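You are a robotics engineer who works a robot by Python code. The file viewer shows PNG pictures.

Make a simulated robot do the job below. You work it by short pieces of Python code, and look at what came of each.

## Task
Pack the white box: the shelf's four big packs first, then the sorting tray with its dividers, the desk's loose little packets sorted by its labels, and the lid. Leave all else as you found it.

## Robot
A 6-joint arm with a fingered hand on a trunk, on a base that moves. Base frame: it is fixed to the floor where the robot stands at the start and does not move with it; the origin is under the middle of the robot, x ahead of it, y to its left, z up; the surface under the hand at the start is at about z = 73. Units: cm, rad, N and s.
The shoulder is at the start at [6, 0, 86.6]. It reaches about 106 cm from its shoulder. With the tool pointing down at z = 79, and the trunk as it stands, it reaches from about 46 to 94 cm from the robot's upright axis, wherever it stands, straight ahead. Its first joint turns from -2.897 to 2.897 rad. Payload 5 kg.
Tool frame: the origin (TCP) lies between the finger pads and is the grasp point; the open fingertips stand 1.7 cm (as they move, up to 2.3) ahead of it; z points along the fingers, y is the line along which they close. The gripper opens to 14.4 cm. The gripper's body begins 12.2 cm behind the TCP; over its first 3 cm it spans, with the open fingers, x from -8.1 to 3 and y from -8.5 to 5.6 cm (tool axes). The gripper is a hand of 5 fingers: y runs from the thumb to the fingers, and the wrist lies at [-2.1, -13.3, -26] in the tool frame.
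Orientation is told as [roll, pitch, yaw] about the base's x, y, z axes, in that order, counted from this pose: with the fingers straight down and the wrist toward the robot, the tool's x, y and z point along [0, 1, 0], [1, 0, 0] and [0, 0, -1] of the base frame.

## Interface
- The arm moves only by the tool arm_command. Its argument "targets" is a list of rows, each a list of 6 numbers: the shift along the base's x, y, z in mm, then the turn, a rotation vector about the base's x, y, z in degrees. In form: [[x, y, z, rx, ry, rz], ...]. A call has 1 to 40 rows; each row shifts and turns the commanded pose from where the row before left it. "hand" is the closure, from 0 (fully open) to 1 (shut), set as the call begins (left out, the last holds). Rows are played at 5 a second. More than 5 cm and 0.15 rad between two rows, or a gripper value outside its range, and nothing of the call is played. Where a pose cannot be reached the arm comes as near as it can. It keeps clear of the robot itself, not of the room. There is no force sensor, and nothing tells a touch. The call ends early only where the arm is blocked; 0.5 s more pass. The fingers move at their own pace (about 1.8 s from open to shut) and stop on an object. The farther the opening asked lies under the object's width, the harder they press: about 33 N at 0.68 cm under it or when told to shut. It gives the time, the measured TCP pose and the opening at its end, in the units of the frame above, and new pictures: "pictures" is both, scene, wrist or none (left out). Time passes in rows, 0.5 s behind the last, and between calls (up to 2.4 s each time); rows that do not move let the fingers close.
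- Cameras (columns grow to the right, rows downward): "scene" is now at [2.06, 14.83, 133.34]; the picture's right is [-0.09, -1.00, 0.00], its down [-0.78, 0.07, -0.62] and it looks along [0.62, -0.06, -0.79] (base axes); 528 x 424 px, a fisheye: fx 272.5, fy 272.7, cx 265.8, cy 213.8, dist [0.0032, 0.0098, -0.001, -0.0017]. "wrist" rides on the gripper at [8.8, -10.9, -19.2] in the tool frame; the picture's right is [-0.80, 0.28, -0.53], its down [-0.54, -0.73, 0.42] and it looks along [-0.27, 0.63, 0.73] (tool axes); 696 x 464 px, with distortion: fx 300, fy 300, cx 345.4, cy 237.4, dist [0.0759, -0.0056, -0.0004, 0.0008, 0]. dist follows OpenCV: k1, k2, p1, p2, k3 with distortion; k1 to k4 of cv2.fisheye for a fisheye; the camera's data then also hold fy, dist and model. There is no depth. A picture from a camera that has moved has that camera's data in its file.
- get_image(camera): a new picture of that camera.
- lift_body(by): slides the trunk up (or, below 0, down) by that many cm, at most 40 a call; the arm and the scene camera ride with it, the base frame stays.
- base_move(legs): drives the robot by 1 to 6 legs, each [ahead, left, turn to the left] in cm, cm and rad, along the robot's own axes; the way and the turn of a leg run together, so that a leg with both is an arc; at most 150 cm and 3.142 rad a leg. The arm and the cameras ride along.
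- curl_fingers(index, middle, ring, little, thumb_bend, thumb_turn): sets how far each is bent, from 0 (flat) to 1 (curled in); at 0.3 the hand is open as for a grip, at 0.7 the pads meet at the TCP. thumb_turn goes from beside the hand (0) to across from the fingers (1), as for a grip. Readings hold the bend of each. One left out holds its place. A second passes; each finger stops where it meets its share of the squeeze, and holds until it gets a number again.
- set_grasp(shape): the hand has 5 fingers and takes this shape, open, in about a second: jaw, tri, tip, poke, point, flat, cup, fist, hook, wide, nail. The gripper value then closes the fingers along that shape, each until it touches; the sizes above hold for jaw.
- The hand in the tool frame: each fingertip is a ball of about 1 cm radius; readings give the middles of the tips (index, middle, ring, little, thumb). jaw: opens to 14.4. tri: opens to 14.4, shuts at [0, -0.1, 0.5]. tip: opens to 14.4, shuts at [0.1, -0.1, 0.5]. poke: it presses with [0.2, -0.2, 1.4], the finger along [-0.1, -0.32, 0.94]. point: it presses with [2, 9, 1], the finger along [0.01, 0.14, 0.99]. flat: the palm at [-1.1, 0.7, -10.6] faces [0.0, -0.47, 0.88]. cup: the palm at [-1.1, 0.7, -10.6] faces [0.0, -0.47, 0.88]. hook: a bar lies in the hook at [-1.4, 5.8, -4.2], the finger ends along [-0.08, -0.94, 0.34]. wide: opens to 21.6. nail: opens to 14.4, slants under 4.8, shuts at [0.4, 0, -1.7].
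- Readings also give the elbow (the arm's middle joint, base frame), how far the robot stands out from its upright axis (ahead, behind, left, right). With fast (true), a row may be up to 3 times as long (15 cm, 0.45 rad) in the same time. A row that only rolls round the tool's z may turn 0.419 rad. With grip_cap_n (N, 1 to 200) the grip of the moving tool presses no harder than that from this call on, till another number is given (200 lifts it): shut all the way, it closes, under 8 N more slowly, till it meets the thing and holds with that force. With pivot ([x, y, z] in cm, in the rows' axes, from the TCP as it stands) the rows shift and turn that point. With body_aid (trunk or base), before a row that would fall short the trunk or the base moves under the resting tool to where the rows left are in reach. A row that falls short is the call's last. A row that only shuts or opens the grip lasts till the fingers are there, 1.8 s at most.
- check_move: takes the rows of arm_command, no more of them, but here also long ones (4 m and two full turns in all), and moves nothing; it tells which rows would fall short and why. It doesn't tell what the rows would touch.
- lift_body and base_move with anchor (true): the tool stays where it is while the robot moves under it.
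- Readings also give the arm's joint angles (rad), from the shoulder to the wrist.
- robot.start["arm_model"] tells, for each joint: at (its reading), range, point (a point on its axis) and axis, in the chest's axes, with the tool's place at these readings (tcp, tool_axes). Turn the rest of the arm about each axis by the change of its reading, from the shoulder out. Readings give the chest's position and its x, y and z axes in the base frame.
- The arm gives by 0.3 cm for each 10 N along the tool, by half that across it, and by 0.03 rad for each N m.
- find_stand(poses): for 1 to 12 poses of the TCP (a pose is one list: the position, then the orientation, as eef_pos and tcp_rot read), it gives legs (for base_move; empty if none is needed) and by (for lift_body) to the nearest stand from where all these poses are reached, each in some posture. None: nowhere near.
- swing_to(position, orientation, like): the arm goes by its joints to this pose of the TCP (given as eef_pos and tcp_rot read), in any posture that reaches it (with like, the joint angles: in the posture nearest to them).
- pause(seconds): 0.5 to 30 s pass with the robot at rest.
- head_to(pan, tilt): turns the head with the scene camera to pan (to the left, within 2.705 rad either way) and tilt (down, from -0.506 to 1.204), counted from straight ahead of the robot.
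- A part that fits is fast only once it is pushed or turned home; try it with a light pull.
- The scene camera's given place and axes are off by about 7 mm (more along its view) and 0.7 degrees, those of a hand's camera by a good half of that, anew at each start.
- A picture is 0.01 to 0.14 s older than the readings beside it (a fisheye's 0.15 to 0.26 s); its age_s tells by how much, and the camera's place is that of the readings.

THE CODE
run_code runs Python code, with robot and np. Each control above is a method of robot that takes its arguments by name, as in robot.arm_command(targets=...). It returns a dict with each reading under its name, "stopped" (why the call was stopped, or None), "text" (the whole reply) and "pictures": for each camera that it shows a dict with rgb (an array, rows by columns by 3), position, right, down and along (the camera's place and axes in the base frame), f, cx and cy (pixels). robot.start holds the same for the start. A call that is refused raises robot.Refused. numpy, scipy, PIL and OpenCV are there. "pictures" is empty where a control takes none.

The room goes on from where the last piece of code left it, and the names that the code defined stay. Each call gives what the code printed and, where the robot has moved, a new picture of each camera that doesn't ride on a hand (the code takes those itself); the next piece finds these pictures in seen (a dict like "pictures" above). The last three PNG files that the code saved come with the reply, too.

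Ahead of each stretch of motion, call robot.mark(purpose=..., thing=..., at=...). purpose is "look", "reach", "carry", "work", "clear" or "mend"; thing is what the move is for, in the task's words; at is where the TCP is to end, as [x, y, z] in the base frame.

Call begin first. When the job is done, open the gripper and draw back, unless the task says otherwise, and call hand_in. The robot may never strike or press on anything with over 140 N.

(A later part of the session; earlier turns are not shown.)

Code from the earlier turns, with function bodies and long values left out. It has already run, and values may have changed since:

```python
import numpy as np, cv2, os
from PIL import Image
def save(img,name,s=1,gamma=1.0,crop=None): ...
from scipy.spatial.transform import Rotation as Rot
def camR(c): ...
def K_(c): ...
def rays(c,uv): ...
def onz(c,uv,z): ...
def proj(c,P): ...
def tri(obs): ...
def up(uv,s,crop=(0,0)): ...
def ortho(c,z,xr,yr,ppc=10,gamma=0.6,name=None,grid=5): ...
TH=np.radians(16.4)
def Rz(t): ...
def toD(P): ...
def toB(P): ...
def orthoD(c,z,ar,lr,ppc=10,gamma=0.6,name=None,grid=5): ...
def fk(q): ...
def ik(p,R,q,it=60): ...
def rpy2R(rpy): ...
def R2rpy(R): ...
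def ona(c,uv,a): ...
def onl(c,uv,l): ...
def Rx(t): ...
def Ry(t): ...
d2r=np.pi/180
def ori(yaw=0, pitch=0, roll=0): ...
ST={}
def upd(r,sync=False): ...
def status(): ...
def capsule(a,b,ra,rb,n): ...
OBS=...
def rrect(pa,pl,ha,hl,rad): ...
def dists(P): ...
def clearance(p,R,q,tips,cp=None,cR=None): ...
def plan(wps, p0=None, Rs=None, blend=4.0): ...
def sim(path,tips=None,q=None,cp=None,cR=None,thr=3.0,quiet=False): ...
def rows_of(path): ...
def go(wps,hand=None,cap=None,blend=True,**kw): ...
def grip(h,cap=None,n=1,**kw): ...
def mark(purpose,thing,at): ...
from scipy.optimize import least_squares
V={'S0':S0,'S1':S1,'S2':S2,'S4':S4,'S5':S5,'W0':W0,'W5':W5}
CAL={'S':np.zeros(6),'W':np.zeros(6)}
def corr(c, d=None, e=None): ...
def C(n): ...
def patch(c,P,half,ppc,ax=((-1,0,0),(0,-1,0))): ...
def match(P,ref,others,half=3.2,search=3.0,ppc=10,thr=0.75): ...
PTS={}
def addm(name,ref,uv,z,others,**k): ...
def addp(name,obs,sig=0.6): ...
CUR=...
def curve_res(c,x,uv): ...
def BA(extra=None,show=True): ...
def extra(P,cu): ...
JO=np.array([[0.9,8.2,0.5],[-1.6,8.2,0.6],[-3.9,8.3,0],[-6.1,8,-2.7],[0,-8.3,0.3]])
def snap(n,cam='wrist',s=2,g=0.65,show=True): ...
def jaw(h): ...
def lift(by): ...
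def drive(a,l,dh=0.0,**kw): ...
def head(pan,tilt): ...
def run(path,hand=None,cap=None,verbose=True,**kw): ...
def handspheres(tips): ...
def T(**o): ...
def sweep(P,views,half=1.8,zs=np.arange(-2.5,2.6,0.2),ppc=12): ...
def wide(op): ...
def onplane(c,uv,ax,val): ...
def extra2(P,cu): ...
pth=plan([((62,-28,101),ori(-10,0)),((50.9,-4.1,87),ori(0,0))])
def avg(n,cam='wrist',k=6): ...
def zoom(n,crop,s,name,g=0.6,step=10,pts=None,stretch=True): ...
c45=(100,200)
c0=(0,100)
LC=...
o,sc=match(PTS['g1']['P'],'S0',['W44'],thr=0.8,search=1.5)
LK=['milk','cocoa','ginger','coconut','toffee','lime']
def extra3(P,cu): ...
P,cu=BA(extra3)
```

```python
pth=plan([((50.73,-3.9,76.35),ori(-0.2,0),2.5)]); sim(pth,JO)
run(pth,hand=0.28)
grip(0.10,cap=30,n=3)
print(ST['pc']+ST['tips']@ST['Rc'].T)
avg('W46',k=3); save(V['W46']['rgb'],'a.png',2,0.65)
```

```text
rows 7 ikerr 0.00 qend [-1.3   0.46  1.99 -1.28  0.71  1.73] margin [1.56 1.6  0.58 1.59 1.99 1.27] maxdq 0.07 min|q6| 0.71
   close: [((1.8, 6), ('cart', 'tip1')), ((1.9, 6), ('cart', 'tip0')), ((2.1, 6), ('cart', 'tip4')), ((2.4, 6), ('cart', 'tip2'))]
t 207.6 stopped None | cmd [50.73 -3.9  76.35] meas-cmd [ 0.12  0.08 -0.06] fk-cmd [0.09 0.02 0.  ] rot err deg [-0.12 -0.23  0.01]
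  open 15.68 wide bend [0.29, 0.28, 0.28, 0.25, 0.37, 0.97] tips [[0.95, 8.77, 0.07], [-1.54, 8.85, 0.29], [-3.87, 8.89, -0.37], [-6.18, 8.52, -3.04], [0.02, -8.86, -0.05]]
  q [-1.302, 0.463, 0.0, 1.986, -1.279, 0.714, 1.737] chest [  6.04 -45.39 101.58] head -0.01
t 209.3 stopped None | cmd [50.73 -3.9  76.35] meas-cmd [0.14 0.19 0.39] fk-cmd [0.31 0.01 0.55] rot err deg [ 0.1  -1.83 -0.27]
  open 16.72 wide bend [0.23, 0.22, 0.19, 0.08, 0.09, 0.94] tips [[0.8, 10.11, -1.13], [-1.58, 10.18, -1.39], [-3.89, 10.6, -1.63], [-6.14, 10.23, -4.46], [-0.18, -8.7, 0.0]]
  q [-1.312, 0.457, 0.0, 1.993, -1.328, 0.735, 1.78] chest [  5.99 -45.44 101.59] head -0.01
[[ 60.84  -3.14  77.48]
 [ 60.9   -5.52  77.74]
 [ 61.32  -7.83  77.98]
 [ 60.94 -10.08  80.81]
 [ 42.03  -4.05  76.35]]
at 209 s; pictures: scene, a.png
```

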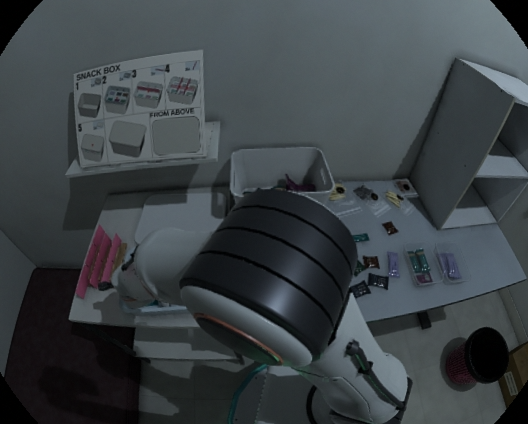

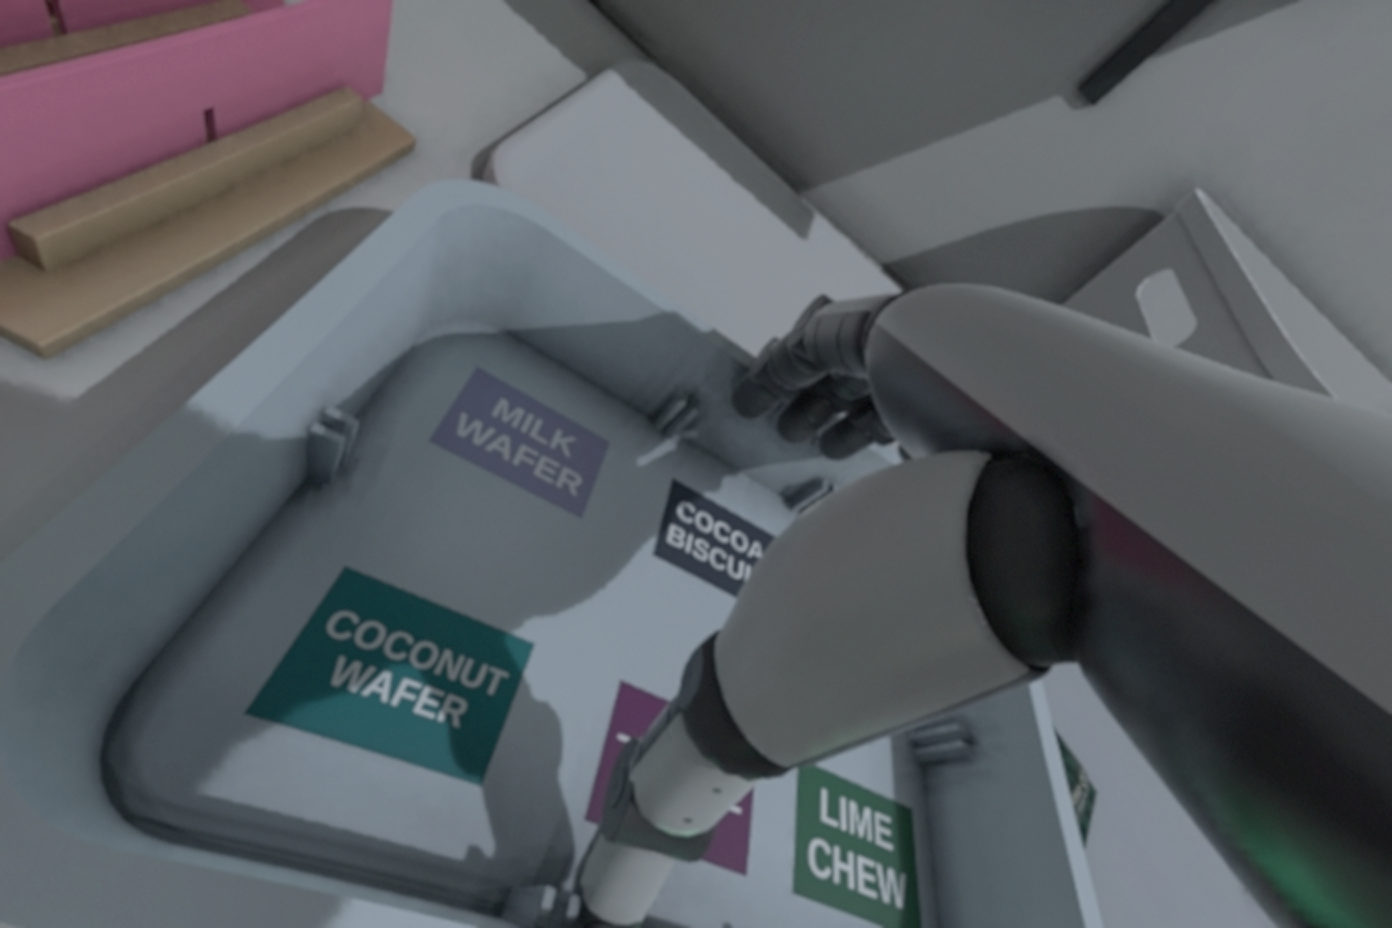

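```python
# tray model: origin at the floor's centre
TR0=np.array([50.73,-4.35,73.55]); TRy=-0.3*d2r
LBL={}
for k in LK:
    c=(np.array([PTS['%s%d'%(k,i)]['P'] for i in range(4)]).mean(0)-TR0)@Rz(TRy); LBL[k]=c; print(k,c)
LW,LH=6.54/2,4.56/2
def lblcorners(k):
    c=LBL[k]; return np.array([[c[0]+LH,c[1]+LW,0],[c[0]+LH,c[1]-LW,0],[c[0]-LH,c[1]-LW,0],[c[0]-LH,c[1]+LW,0]])
def pose(x): return np.array(x[:3]),Rot.from_rotvec(np.array(x[3:6])*d2r).as_matrix()
def pnp(n,Pm,uv,x0):
    c=C(n); f=lambda x:(proj(c,x[:3]+Pm@pose(x)[1].T)-uv).ravel()
    s=least_squares(f,x0); return s.x,np.sqrt((s.fun**2).mean())
def inhand(n,H=None):
    pass
def edgefit(n,segs,x0,rng=(6,3,1.5,1.5),prior=None,mask=None,dbg=None,ns=9):
    # segs: model segments (A,B) in object frame; align them with the strongest colour edges
    c=C(n); im=cv2.GaussianBlur(c['rgb'].astype(np.float32),(0,0),0.6); h,w=im.shape[:2]; x=np.array(x0,float)
    ts=np.linspace(0.12,0.88,ns); M=np.array([A+(B-A)*t for A,B in segs for t in ts]); D=np.array([(B-A)/np.linalg.norm(B-A) for A,B in segs for t in ts])
    for R_ in rng:
        p,R=pose(x); u=proj(c,p+M@R.T); t=proj(c,p+(M+0.1*D)@R.T)-u; t/=np.maximum(np.linalg.norm(t,axis=1)[:,None],1e-9); nn=np.c_[-t[:,1],t[:,0]]
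        ss=np.arange(-R_-1,R_+1.01,0.25); Q=(u[:,None]+ss[None,:,None]*nn[:,None]).astype(np.float32)
        I=sum(cv2.remap(im,(Q[...,0]+k*t[:,None,0]).astype(np.float32),(Q[...,1]+k*t[:,None,1]).astype(np.float32),cv2.INTER_LINEAR) for k in(-1,0,1))/3
        G=np.linalg.norm(I[:,8:]-I[:,:-8],axis=2); sg=ss[4:-4]; j=G.argmax(1); g=G.max(1)
        Wt=np.maximum(G-0.7*g[:,None],0)*(np.abs(sg[None]-sg[j][:,None])<1.6); off=(Wt*sg).sum(1)/np.maximum(Wt.sum(1),1e-9)
        ok=(g>10)&(j>0)&(j<G.shape[1]-1)&(u[:,0]>3)&(u[:,0]<w-4)&(u[:,1]>3)&(u[:,1]<h-4)
        if mask is not None: ok&=mask[np.clip(u[:,1],0,h-1).astype(int),np.clip(u[:,0],0,w-1).astype(int)]
        E=u+off[:,None]*nn
        def f(x):
            p,R=pose(x); r_=((proj(c,p+M[ok]@R.T)-E[ok])*nn[ok]).sum(1)/0.3
            return np.r_[r_,prior(x)] if prior else r_
        s=least_squares(f,x,loss='cauchy',f_scale=1.5); x=s.x
    res=s.fun[:ok.sum()]*0.3
    if dbg:
        p,R=pose(x); zoom(n,(0,0,w,h),2,dbg,pts=proj(c,p+M[ok]@R.T),stretch=False)
    return x,int((np.abs(res)<0.6).sum()),int(ok.sum()),float(np.median(np.abs(res)))
LSEG=[(lblcorners(k)[i],lblcorners(k)[(i+1)%4]) for k in LK for i in range(4)]
x45=edgefit('W45',LSEG,np.r_[TR0,0,0,-0.3]); print(x45)
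print(edgefit('W0',LSEG,np.r_[TR0,0,0,-0.3]))
Pm=np.r_[lblcorners('milk'),lblcorners('coconut'),lblcorners('cocoa')[[0,3]],lblcorners('lime')[[3]]]
uv=up([(476,368),(608,440),(581,518),(429,440),(346,567),(533,645),(483,784),(246,713),(673,481),(654,553),(792,893)],2)
x,e=pnp('W46',Pm,uv,np.r_[TR0,0,0,0]); print(x,e)
x46=edgefit('W46',LSEG,x,rng=(2,1.5),dbg='a.png'); print(x46)
```

```text
milk [ 5.2   8.67 -0.  ]
cocoa [ 5.14 -1.47 -0.  ]
ginger [  5.13 -10.12   0.  ]
coconut [-5.08  8.68 -0.  ]
toffee [-5.08 -1.45 -0.  ]
lime [ -5.07 -10.13  -0.  ]
(array([50.69, -4.33, 73.62,  0.14,  0.32, -0.36]), 168, 174, 0.1619420029539237)
(array([50.73, -4.34, 73.64,  0.3 ,  0.18, -0.28]), 121, 121, 0.09653380195256149)
[51.21 -4.58 73.85  0.33  3.09  4.5 ] 0.6238642150295125
(array([51.18, -4.55, 73.92,  0.15,  2.75,  4.43]), 142, 150, 0.16868831536926598)
at 209 s; pictures: a.png
```

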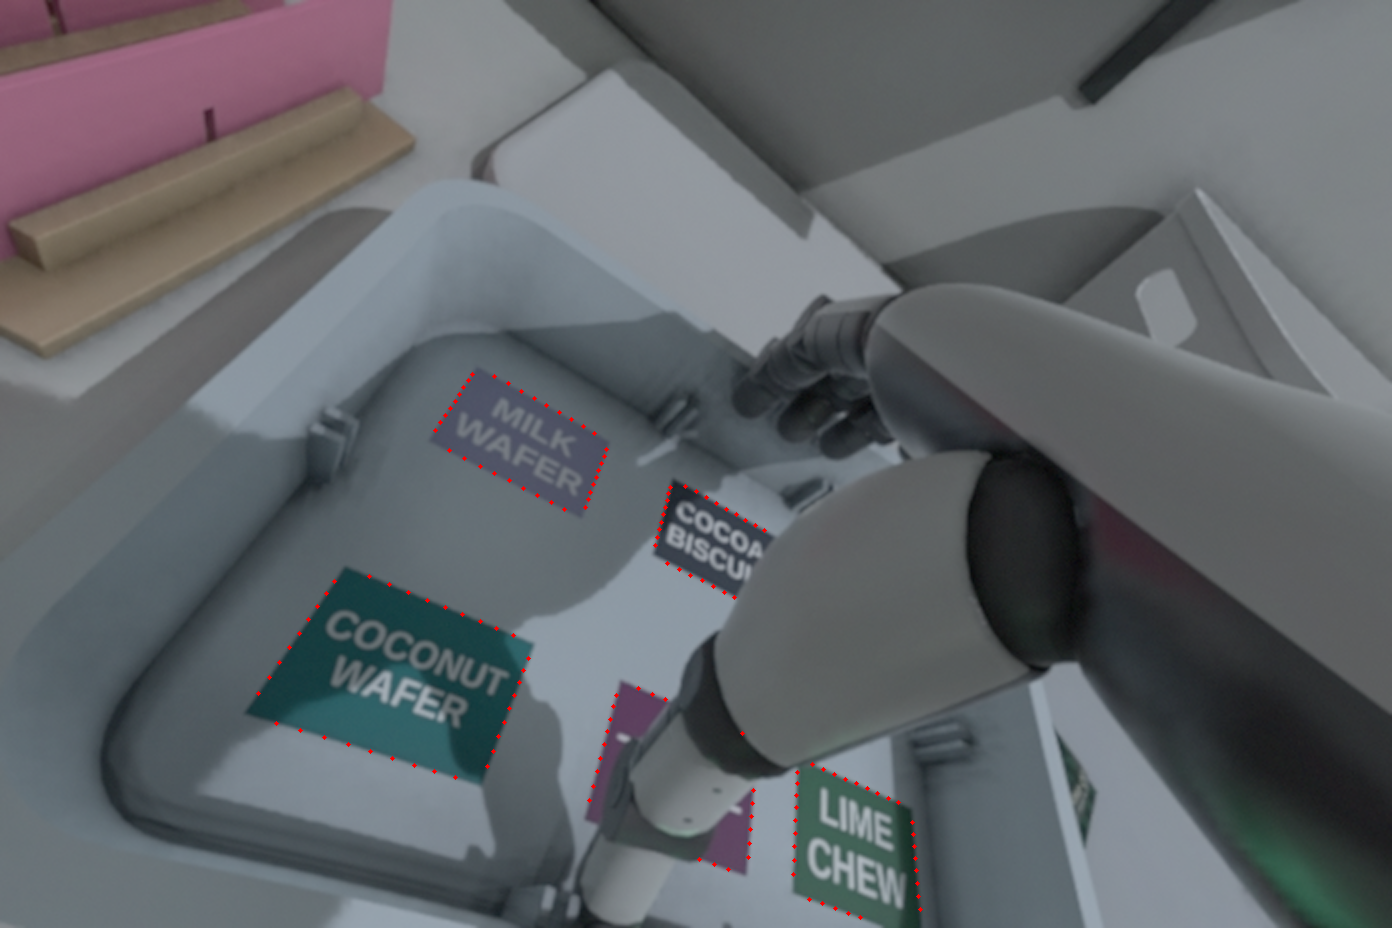

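```python
mark('carry','sorting tray',(81.2,-40,89))
def toolpose_of(n):
    # tool pose that belongs to wrist picture n (from the readings kept with it)
    return VP[n]
VP={}
def wsnap(n,k=3,show=True):
    avg(n,k=k); VP[n]=(ST['p'].copy(),ST['R'].copy())
    if show: save(V[n]['rgb'],n+'.png',2,0.65)
def rel(n,x):
    p,R=VP[n]; po,Ro=pose(x); return R.T@(po-p),R.T@Ro
def absx(p,R,rl): return np.r_[p+R@rl[0],Rot.from_matrix(R@rl[1]).as_rotvec()/d2r]
VP['W46']=(ST['p'].copy(),ST['R'].copy()); rl46=rel('W46',x46[0])
run(plan([((50.73,-3.9,81),None,1.2)]))
wsnap('W47',show=False)
x47=edgefit('W47',LSEG,absx(*VP['W47'],rl46),rng=(12,8,4,2,1.5),dbg='a.png'); print(x47); print(rl46[0],rel('W47',x47[0])[0])
```

```text
t 210.9 stopped None | cmd [50.73 -3.9  81.  ] meas-cmd [ 0.15  0.13 -0.12] fk-cmd [0.01 0.13 0.09] rot err deg [ 0.11 -0.   -0.1 ]
  open 19.44 wide bend [0.2, 0.2, 0.18, 0.08, 0.0, 1.0] tips [[0.79, 10.62, -1.33], [-1.57, 10.72, -1.3], [-3.84, 10.86, -1.75], [-6.14, 10.23, -4.46], [-0.04, -11.01, -1.29]]
  q [-1.304, 0.372, 0.0, 1.976, -1.18, 0.773, 1.576] chest [  6.04 -45.4  101.58] head -0.01
(array([51.86, -4.14, 78.54,  0.15,  0.99,  7.05]), 49, 55, 0.13138894930224676)
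[-0.84  0.23  2.83] [-0.37  0.99  2.34]
at 211 s; pictures: scene, a.png
```

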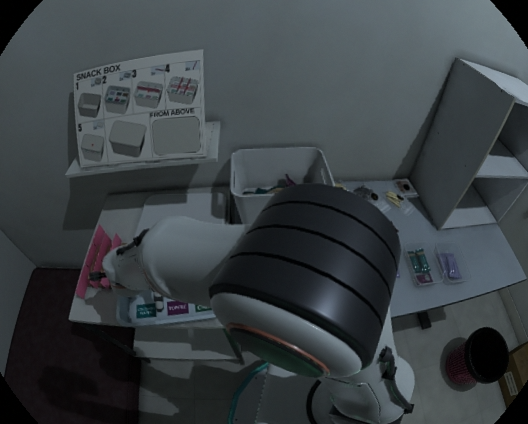

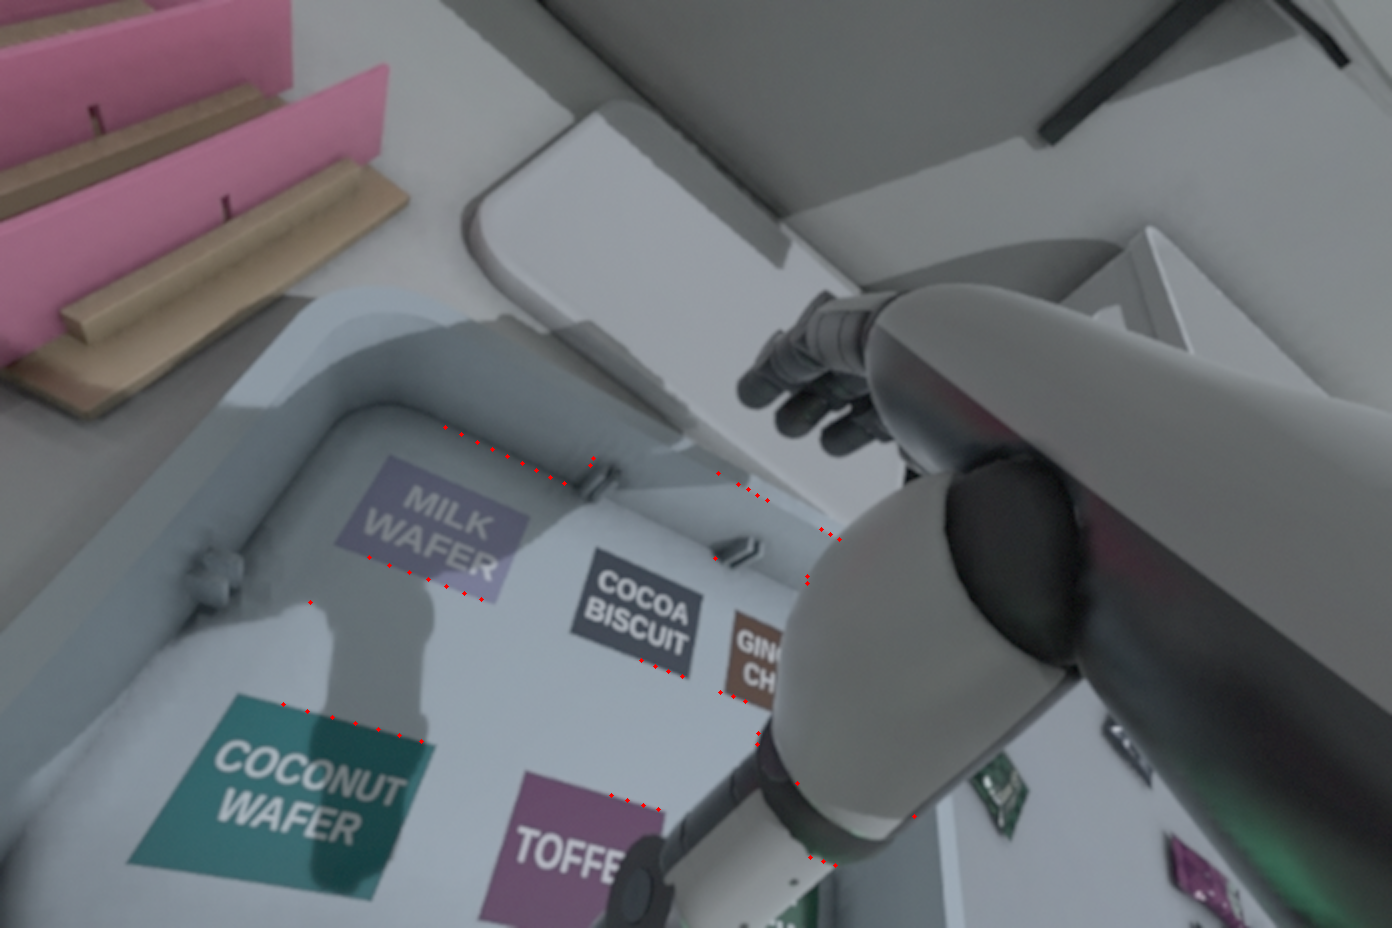

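```python
Pm=np.r_[lblcorners('milk'),lblcorners('coconut'),lblcorners('cocoa')]
uv=up([(390,455),(529,516),(495,604),(335,544),(237,693),(436,745),(372,900),(127,862),(596,548),(703,596),(690,679),(570,632)],2)
x,e=pnp('W47',Pm,uv,np.r_[TR0,0,0,0]); print(x,e)
x47=edgefit('W47',LSEG,x,rng=(2,1.5)); print(x47)
ortho(C('W47'),78.8,(36,70),(-24,16),25,gamma=0.6,grid=2,name='a.png');
```

```text
[48.   -3.91 73.52 -0.37  1.37  7.03] 0.29501351646181434
(array([47.99, -3.88, 73.48,  0.11,  0.57,  7.13]), 139, 152, 0.13231869597358595)
at 211 s; pictures: a.png
```

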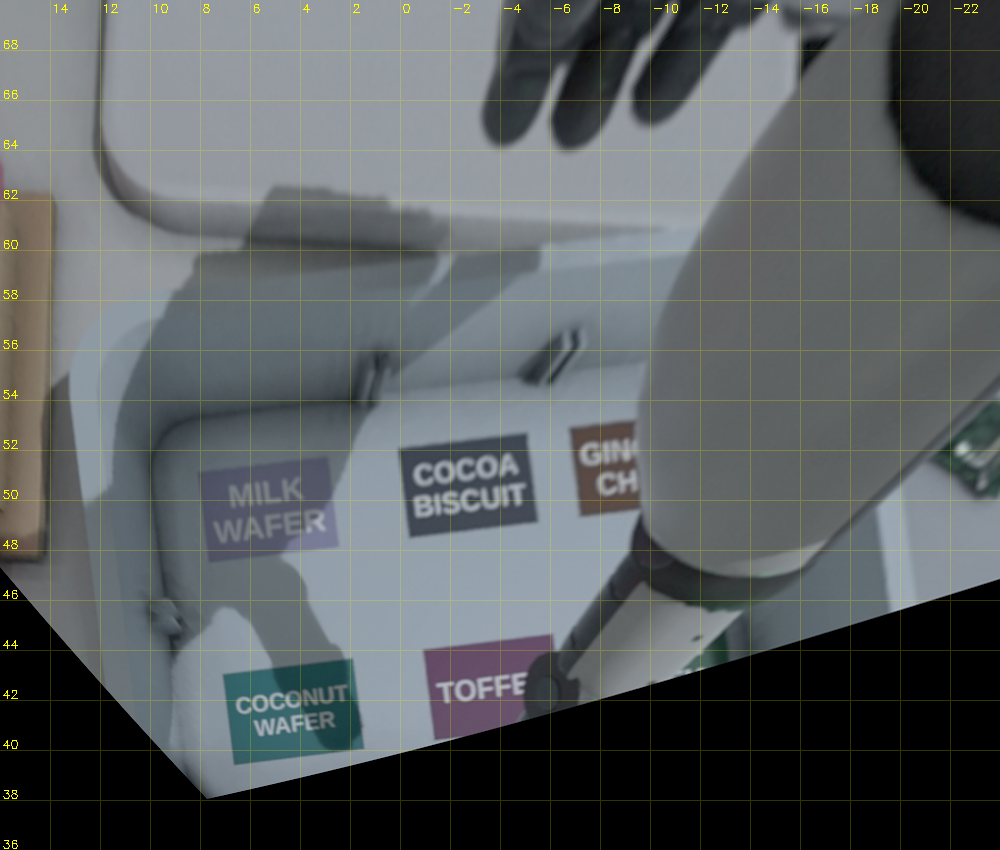

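```python
tp,tR=pose(x47[0]); ty=x47[0][5]
Rg=Rz(ty*d2r)@ori(0,-1.5); pg=np.r_[tp[:2]+(Rz(ty*d2r)@[-0.2,0.05,0])[:2],75.05]
mark('mend','sorting tray',pg)
run(plan([(pg+[0,0,5.5],Rg,2.5)]),hand=0.295,verbose=False)
run(plan([(pg,Rg,2)]))
print(ST['pc']+ST['tips']@ST['Rc'].T)
grip(0.175,cap=30,n=3)
print(ST['pc']+ST['tips']@ST['Rc'].T)
wsnap('W48',show=False)
x48=edgefit('W48',LSEG,x47[0],rng=(10,6,3,2,1.5),dbg='a.png'); print(x48)
```

```text
t 213.7 stopped None | cmd [47.78 -3.85 75.05] meas-cmd [ 0.07  0.07 -0.05] fk-cmd [0.12 0.   0.02] rot err deg [-0.14 -0.26 -0.26]
  open 15.23 wide bend [0.29, 0.29, 0.28, 0.26, 0.37, 0.97] tips [[0.86, 8.58, 0.2], [-1.63, 8.64, 0.28], [-3.94, 8.68, -0.24], [-6.08, 8.45, -2.91], [0.0, -8.73, 0.17]]
  q [-1.321, 0.438, 0.0, 2.063, -1.325, 0.611, 1.766] chest [  6.02 -45.41 101.58] head -0.01
[[56.18 -1.94 74.63]
 [56.55 -4.4  74.54]
 [56.89 -6.68 75.06]
 [57.   -8.83 77.74]
 [39.12 -4.94 75.11]]
t 215.2 stopped None | cmd [47.78 -3.85 75.05] meas-cmd [ 0.07  0.06 -0.04] fk-cmd [ 0.12 -0.02 -0.02] rot err deg [-0.03 -0.19 -0.27]
  open 17.47 wide bend [0.32, 0.27, 0.22, 0.15, 0.18, 1.0] tips [[0.78, 8.31, -0.06], [-1.59, 9.18, -0.49], [-3.83, 10.02, -1.1], [-6.15, 9.59, -3.91], [0.01, -7.04, 0.23]]
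  q [-1.319, 0.438, 0.0, 2.063, -1.321, 0.607, 1.761] chest [  6.02 -45.41 101.58] head -0.01
[[55.93 -2.05 74.89]
 [57.1  -4.29 75.3 ]
 [58.23 -6.41 75.89]
 [58.16 -8.75 78.71]
 [40.79 -4.72 75.  ]]
(array([47.67, -3.89, 73.5 ,  0.25,  0.36,  8.77]), 74, 77, 0.16930735761412843)
at 215 s; pictures: scene, a.png
```

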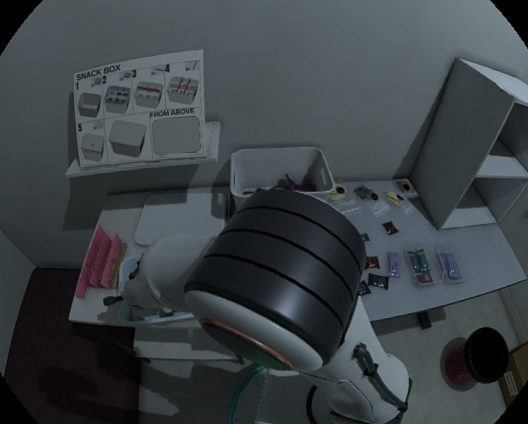

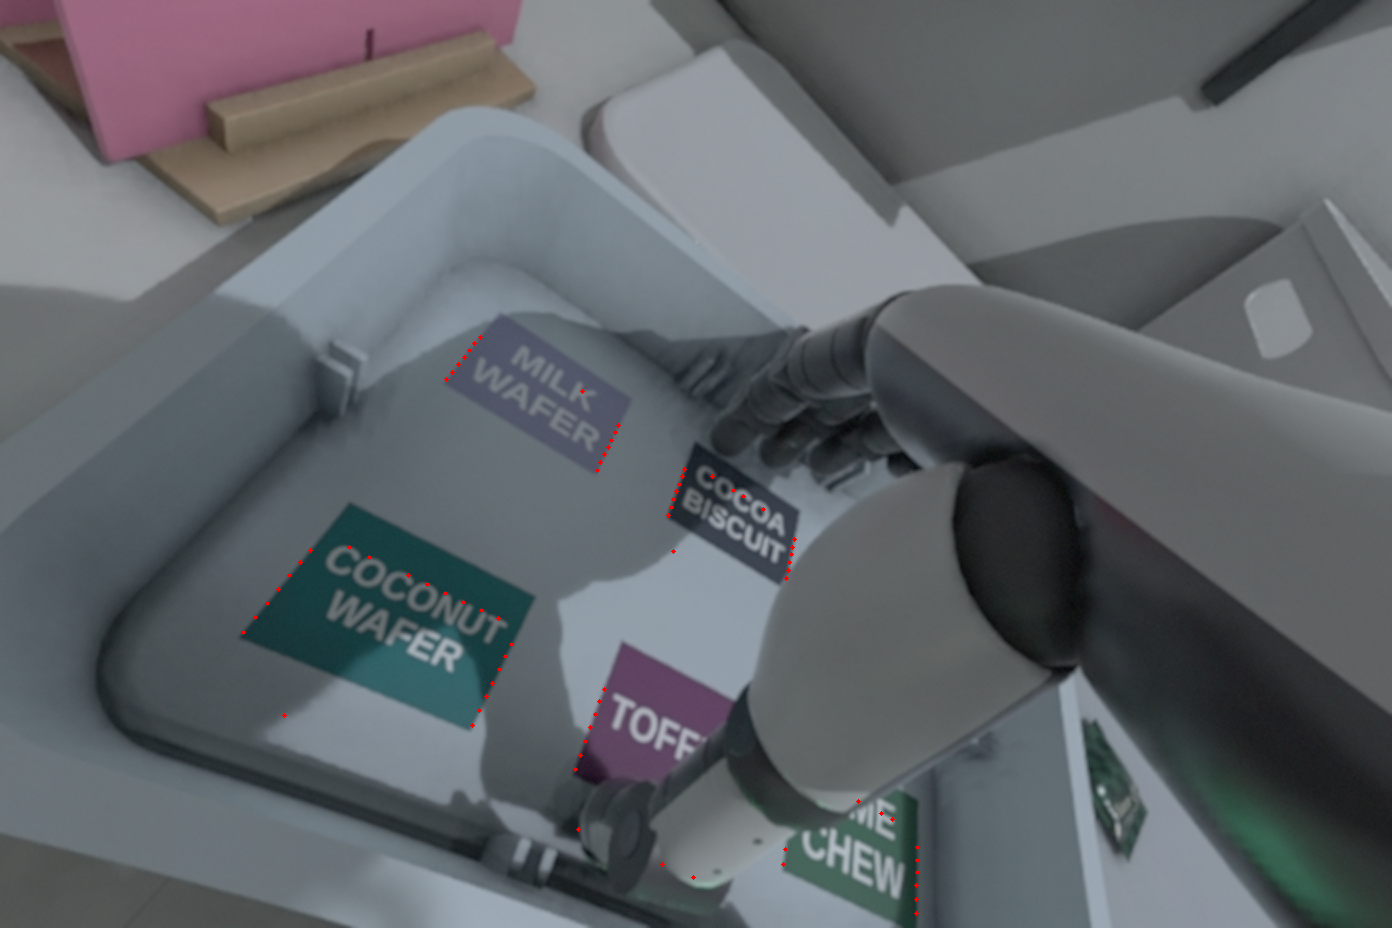

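```python
r=robot.pause(seconds=0.5); upd(r); status(); print(r['text'])
wsnap('W49')
```

```text
t 215.7 stopped None | cmd [47.78 -3.85 75.05] meas-cmd [ 0.18  0.13 -0.06] fk-cmd [0.22 0.02 0.14] rot err deg [-0.03 -0.71 -0.21]
  open 17.77 wide bend [0.24, 0.27, 0.22, 0.15, 0.09, 1.0] tips [[0.86, 9.75, -0.52], [-1.54, 9.04, -0.33], [-3.83, 10.02, -1.1], [-6.15, 9.59, -3.91], [-0.12, -8.68, -0.37]]
  q [-1.323, 0.436, 0.0, 2.066, -1.344, 0.614, 1.782] chest [  6.03 -45.41 101.58] head -0.01
clock: 215.7
eef_pos: [47.06, 9.97, 74.99]
tcp_rot: [-0.002, 0.014, 0.407]
opening: 17.77
shape: wide
bend: [0.24, 0.27, 0.22, 0.15, 0.09, 1.0]
fingertips: [[0.86, 9.75, -0.52], [-1.54, 9.04, -0.33], [-3.83, 10.02, -1.1], [-6.15, 9.59, -3.91], [-0.12, -8.68, -0.37]]
joint angles: [-1.323, 0.436, 0.0, 2.066, -1.344, 0.614, 1.782]
elbow: [29.34, -23.98, 131.91]
trunk travel left (down, up): [-42.4, 16.6]
robot x, y, heading: [18.65, -42.2, -0.01]
stands out: [41.1, 31.9, 58.3, 31.9]
chest position: [18.61, -41.86, 101.58]
chest axes: [[1.0, -0.0032, -0.0001], [0.0032, 1.0, -0.0018], [0.0001, 0.0018, 1.0]]
head pan, tilt: [0.202, 0.85]
at 216 s; pictures: scene, W49.png
```

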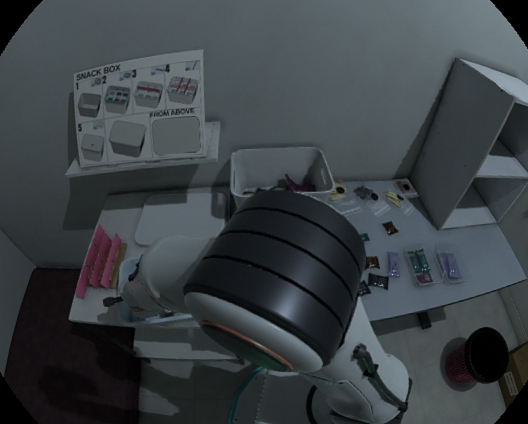

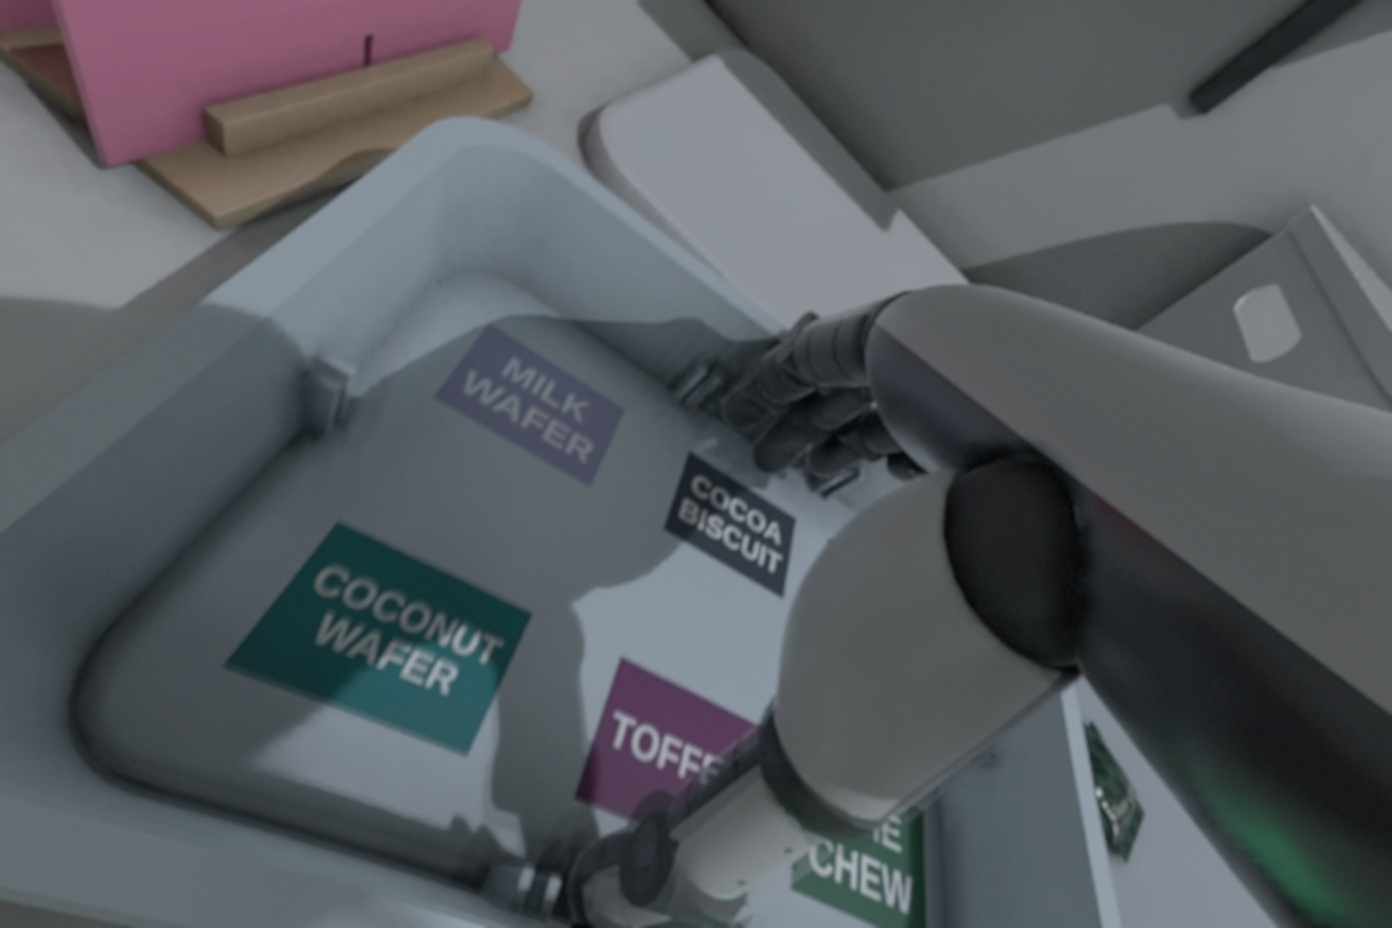

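```python
CT=np.array([8.8,-10.9,-19.2]); 
def camtool():
    c=dict(V['W45']); 
    R=np.array([[-0.80,0.28,-0.53],[-0.54,-0.73,0.42],[-0.27,0.63,0.73]]).T
    # nominal mount from all pictures that have readings
    Rs=[];ps=[]
    for n,(p,Rt) in VP.items():
        Rs.append(Rt.T@Rz(TH).T@camR(V[n])); ps.append(Rt.T@(toD(V[n]['position'])-p))
    R=Rot.from_matrix(Rs).mean().as_matrix(); p=np.mean(ps,0); d=CAL['W']
    c['position']=p+R@d[:3]; R2=R@Rot.from_rotvec(d[3:]*d2r).as_matrix(); c['right'],c['down'],c['along']=R2.T
    return c,p,R,np.std(ps,0)
ct,p_,R_,sd=camtool(); print(p_,sd,R_.T)
zoom('W10',(300,130,500,400),5,'a.png',g=0.45,pts=proj(ct,[[0.74,-0.14,0.41],[-1.54,-0.03,0.58],[-0.02,-1.28,0.04]]+[[0.9,y,z] for y in range(-6,7,2) for z in range(-8,3,2)]))
mark('mend','sorting tray',(50,-19.3,76.5))
run(plan([(ST['pc']+[0,0,1.5],None,1.5),(ST['pc']+[0.5,-3,9],None,3)]),hand=0.45)
r=robot.set_grasp(shape='tri'); upd(r); status()
wsnap('W50')
```

```text
[  8.73 -10.87 -19.16] [0.03 0.09 0.05] [[-0.8   0.28 -0.53]
 [-0.54 -0.73  0.42]
 [-0.27  0.63  0.73]]
t 217.6 stopped None | cmd [48.28 -6.85 84.05] meas-cmd [-0.01  0.03  0.  ] fk-cmd [ 0.02 -0.01  0.1 ] rot err deg [-0.03 -0.19 -0.21]
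  open 18.05 wide bend [0.24, 0.24, 0.22, 0.15, 0.0, 1.0] tips [[0.79, 9.94, -0.63], [-1.62, 9.91, -0.59], [-3.83, 10.02, -1.1], [-6.15, 9.59, -3.91], [-0.1, -10.17, -0.75]]
  q [-1.276, 0.204, 0.0, 2.112, -1.098, 0.686, 1.414] chest [  6.02 -45.43 101.57] head -0.01
t 218.6 stopped None | cmd [48.28 -6.85 84.05] meas-cmd [-0.01  0.01 -0.02] fk-cmd [-0.01 -0.01  0.08] rot err deg [-0.09 -0.19 -0.32]
  open 13.72 tri bend [0.31, 0.3, 0.92, 0.92, 0.33, 0.97] tips [[1.17, 8.03, 0.51], [-1.29, 8.27, 0.48], [-3.64, -0.98, -7.2], [-5.22, -1.28, -7.88], [0.11, -8.28, 0.31]]
  q [-1.278, 0.206, 0.0, 2.11, -1.098, 0.691, 1.412] chest [  6.02 -45.43 101.58] head -0.01
at 219 s; pictures: scene, a.png, W50.png
```

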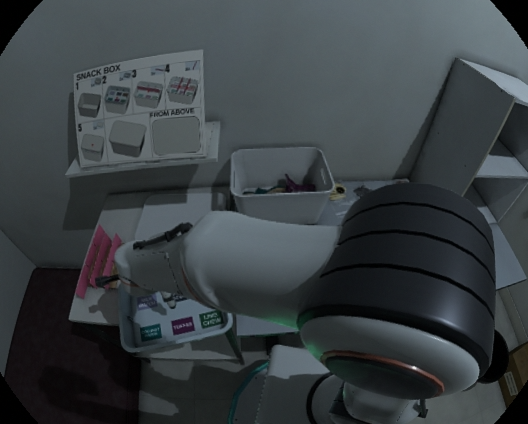

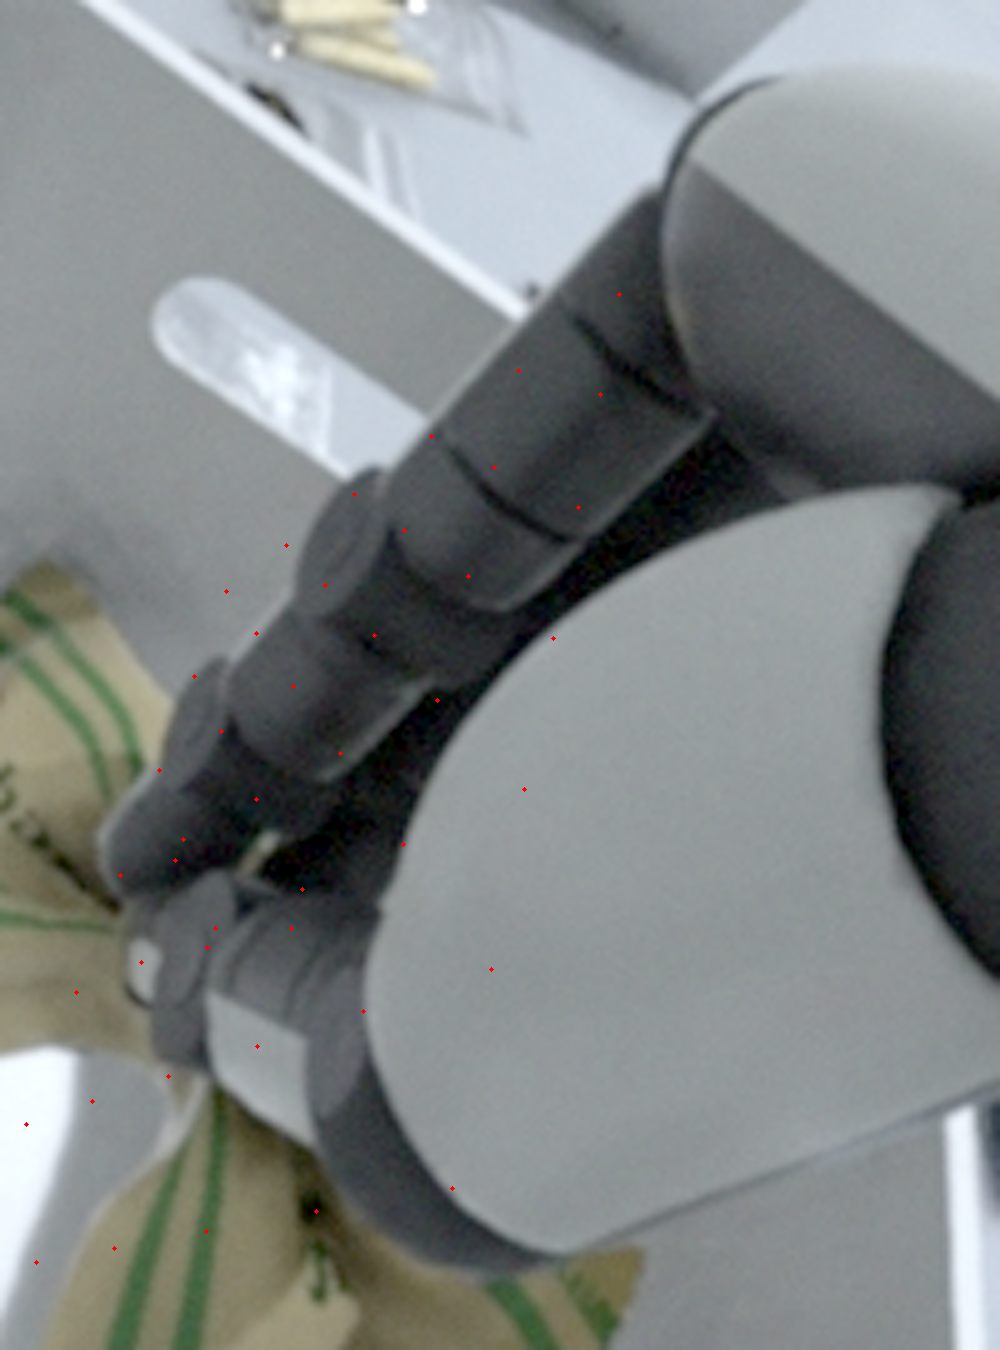

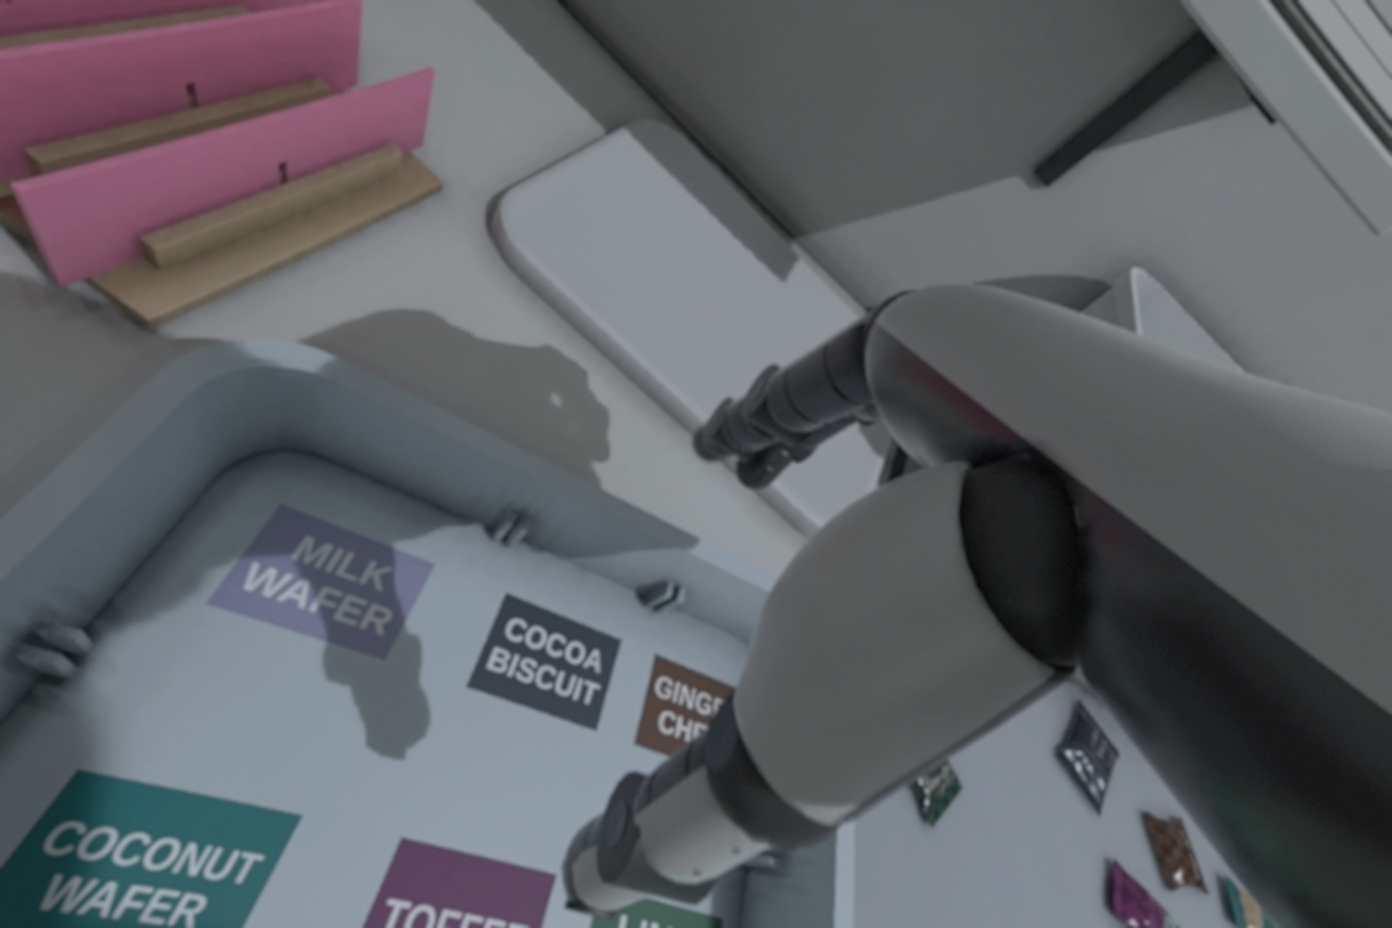

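```python
Pm=np.r_[lblcorners('milk'),lblcorners('coconut')[:2],lblcorners('cocoa')]
uv=up([(282,505),(433,564),(386,660),(207,603),(77,770),(301,816),(506,594),(621,641),(599,730),(468,686)],2)
wsnap('W50',show=False)
x,e=pnp('W50',Pm,uv,np.r_[TR0,0,0,0]); print(x,e)
x50=edgefit('W50',LSEG,x,rng=(2,1.5)); print(x50)
cr=(300,130)
print('index PIP,DIP',onplane(ct,up([(338,540),(195,720)],5,cr),0,1.85))
print('thumb IP, MCP',onplane(ct,up([(195,935),(335,1040)],5,cr),0,1.15))
snap('S50','scene',show=False); zoom('S50',(60,200,260,380),7,'a.png');
```

```text
[41.98 -5.35 73.79 -1.03  2.38 13.67] 0.3671549220055709
(array([42.  , -5.31, 73.55, -0.2 ,  0.49, 13.63]), 117, 137, 0.12720627349032523)
index PIP,DIP [[ 1.85  3.11 -3.98]
 [ 1.85  1.12 -1.19]]
thumb IP, MCP [[ 1.15 -2.23 -2.01]
 [ 1.15 -4.44 -6.02]]
at 222 s; pictures: a.png
```

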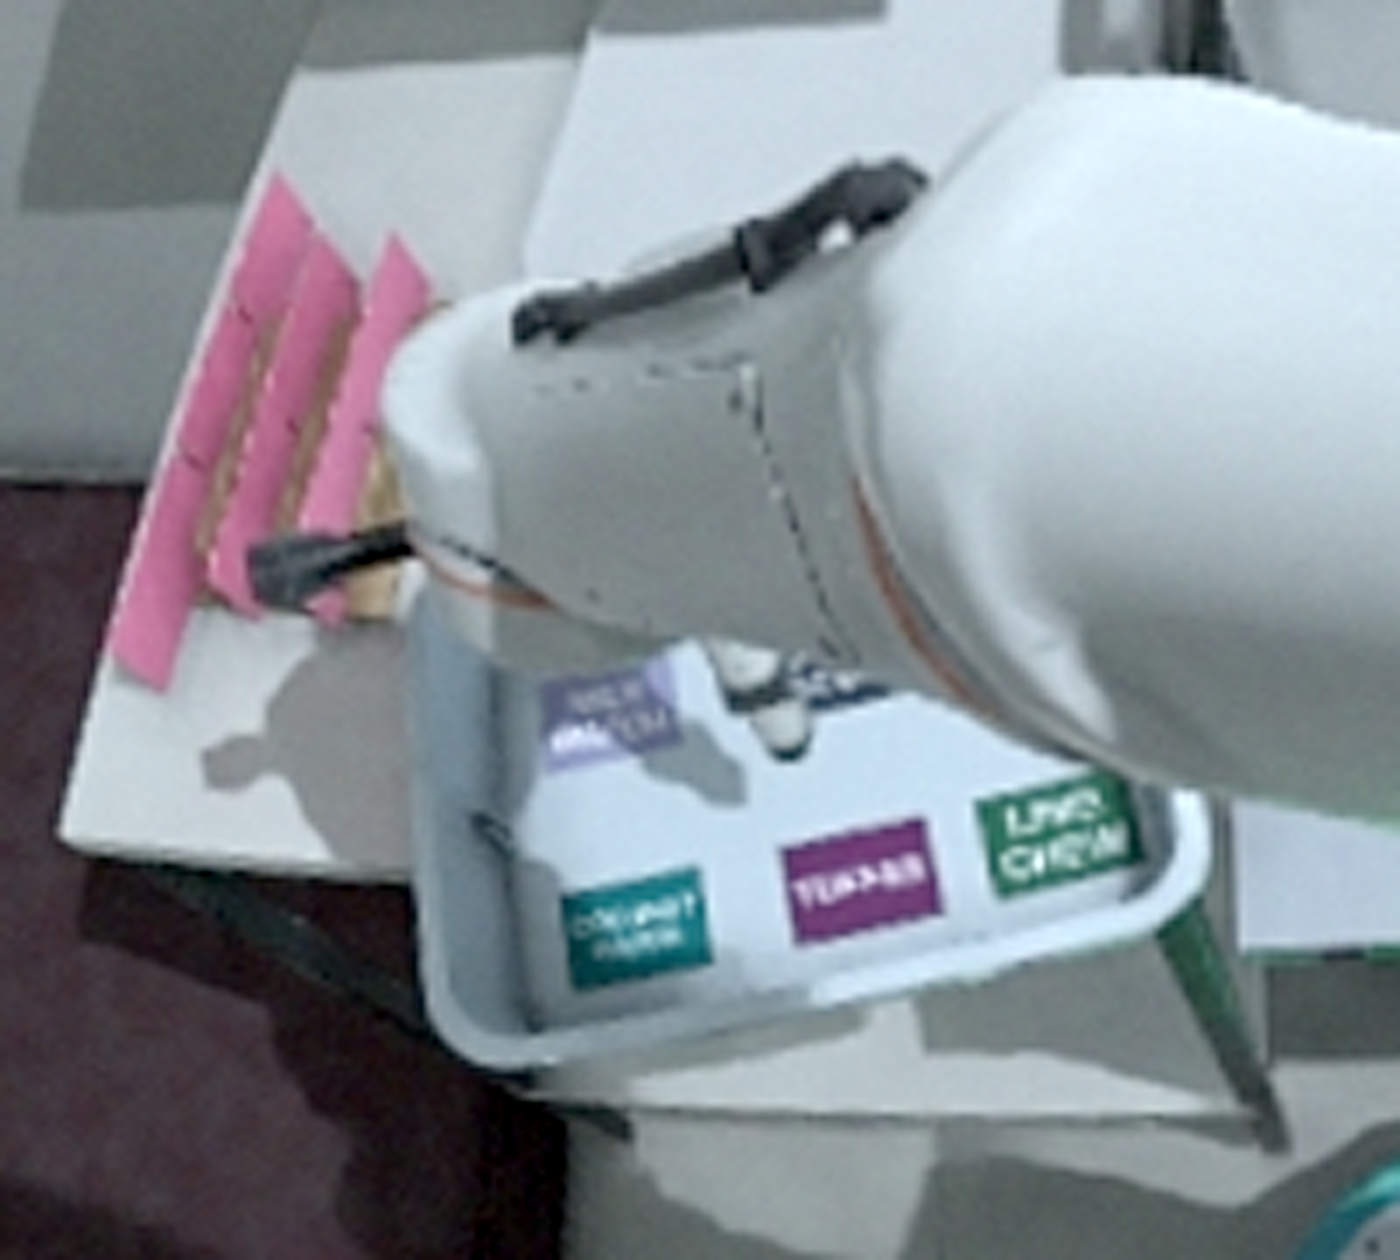

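```python
TO=np.array([[1.2,8.2,0.5],[-1.3,8.2,0.5],[-3.64,-0.98,-7.2],[-5.22,-1.28,-7.88],[0.05,-8.3,0.3]]); TS=np.array([[1.2,1.0,0.55],[-1.3,1.0,0.55],[-3.64,-0.98,-7.2],[-5.22,-1.28,-7.88],[0,-1.1,0.4]])
def tri3(h): return TO*(1-h)+TS*h
tp=x50[0][:3]; ty=x50[0][5]
Rg=Rz(ty*d2r)@ori(-90,3,22); pg=np.r_[tp[:2]+(Rz(ty*d2r)@[-1.2,-15.15,0])[:2],76.85]
print(pg, (pg+tri3(0.65)@Rg.T-tp)@Rz(ty*d2r), (pg+tri3(1)@Rg.T-tp)@Rz(ty*d2r))
pth=plan([((47,-12,87),Rz(ty*d2r)@ori(-50,0,8),3.5),(pg+[0,-0.3,8],Rg,3.5),(pg+[0,-0.3,0.1],None,2)])
q=sim(pth,tri3(0.65))
Rb=Rz(0.45*d2r)@ori(-90,3,22)
p2=plan([(pg+[4,0,3],None),(pg+[8,-8,16],None),((58,-54,98),Rb),((80,-55.4,98),None),((80,-55.4,93.5),None)],pg,Rg)
sim(p2,tri3(1),q)
```

```text
[ 44.4  -20.31  76.85] [[  0.03 -18.24   1.55]
 [ -2.47 -18.19   1.43]
 [ -5.21 -16.86  10.16]
 [ -6.83 -16.81  10.83]
 [ -1.16 -11.66   4.32]] [[  0.03 -15.89   2.48]
 [ -2.47 -15.85   2.36]
 [ -5.21 -16.86  10.16]
 [ -6.83 -16.81  10.83]
 [ -1.18 -13.98   3.34]]
rows 17 ikerr 0.00 qend [-1.07  0.21  2.24 -0.59  0.95  2.14] margin [1.57 1.54 0.32 1.76 1.67 0.86] maxdq 0.09 min|q6| 0.69
   close: [((1.0, 16), ('desk', 'tip1')), ((1.1, 16), ('desk', 'tip0')), ((1.7, 16), ('desk', 'f1')), ((1.9, 16), ('desk', 'f0')), ((2.0, 16), ('cart', 'tip0')), ((2.3, 16), ('cart', 'tip1'))]
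rows 19 ikerr 0.00 qend [-0.2   0.63  1.16 -0.71  1.53  1.12] margin [1.79 1.39 0.32 2.12 1.26 0.86] maxdq 0.19 min|q6| 0.95
   close: [((-0.1, 18), ('box', 'tip1')), ((-0.0, 18), ('box', 'tip0')), ((0.8, 18), ('box', 'f1')), ((0.9, 18), ('box', 'f0')), ((1.7, 18), ('box', 'tip4')), ((2.8, 0), ('cart', 'tip1')), ((2.9, 0), ('cart', 'tip0')), ((3.0, 0), ('desk', 'tip1'))]
at 222 s; pictures: none, as the robot has not moved
```

```python
mark('mend','sorting tray',pg)
run(pth,hand=0.62,cap=200)
print((ST['p']+ST['tips']@ST['R'].T-tp)@Rz(ty*d2r))
wsnap('W51')
```

```text
t 225.7 stopped None | cmd [ 44.4  -20.61  76.95] meas-cmd [-0.06  0.06 -0.05] fk-cmd [ 0.   -0.09 -0.05] rot err deg [-0.29  0.   -0.16]
  open 5.25 tri bend [0.55, 0.55, 0.95, 0.96, 0.56, 1.0] tips [[1.17, 3.69, 0.6], [-1.2, 3.85, 0.46], [-3.43, -0.98, -7.84], [-5.18, -1.22, -8.77], [-0.03, -3.89, 0.5]]
  q [-1.07, 0.216, 0.0, 2.244, -0.597, 0.951, 2.143] chest [  6.03 -45.45 101.57] head -0.01
[[ -0.13 -18.6    1.49]
 [ -2.5  -18.75   1.45]
 [ -5.15 -17.28  10.83]
 [ -6.94 -17.36  11.7 ]
 [ -1.31 -11.57   4.33]]
at 226 s; pictures: scene, W51.png
```

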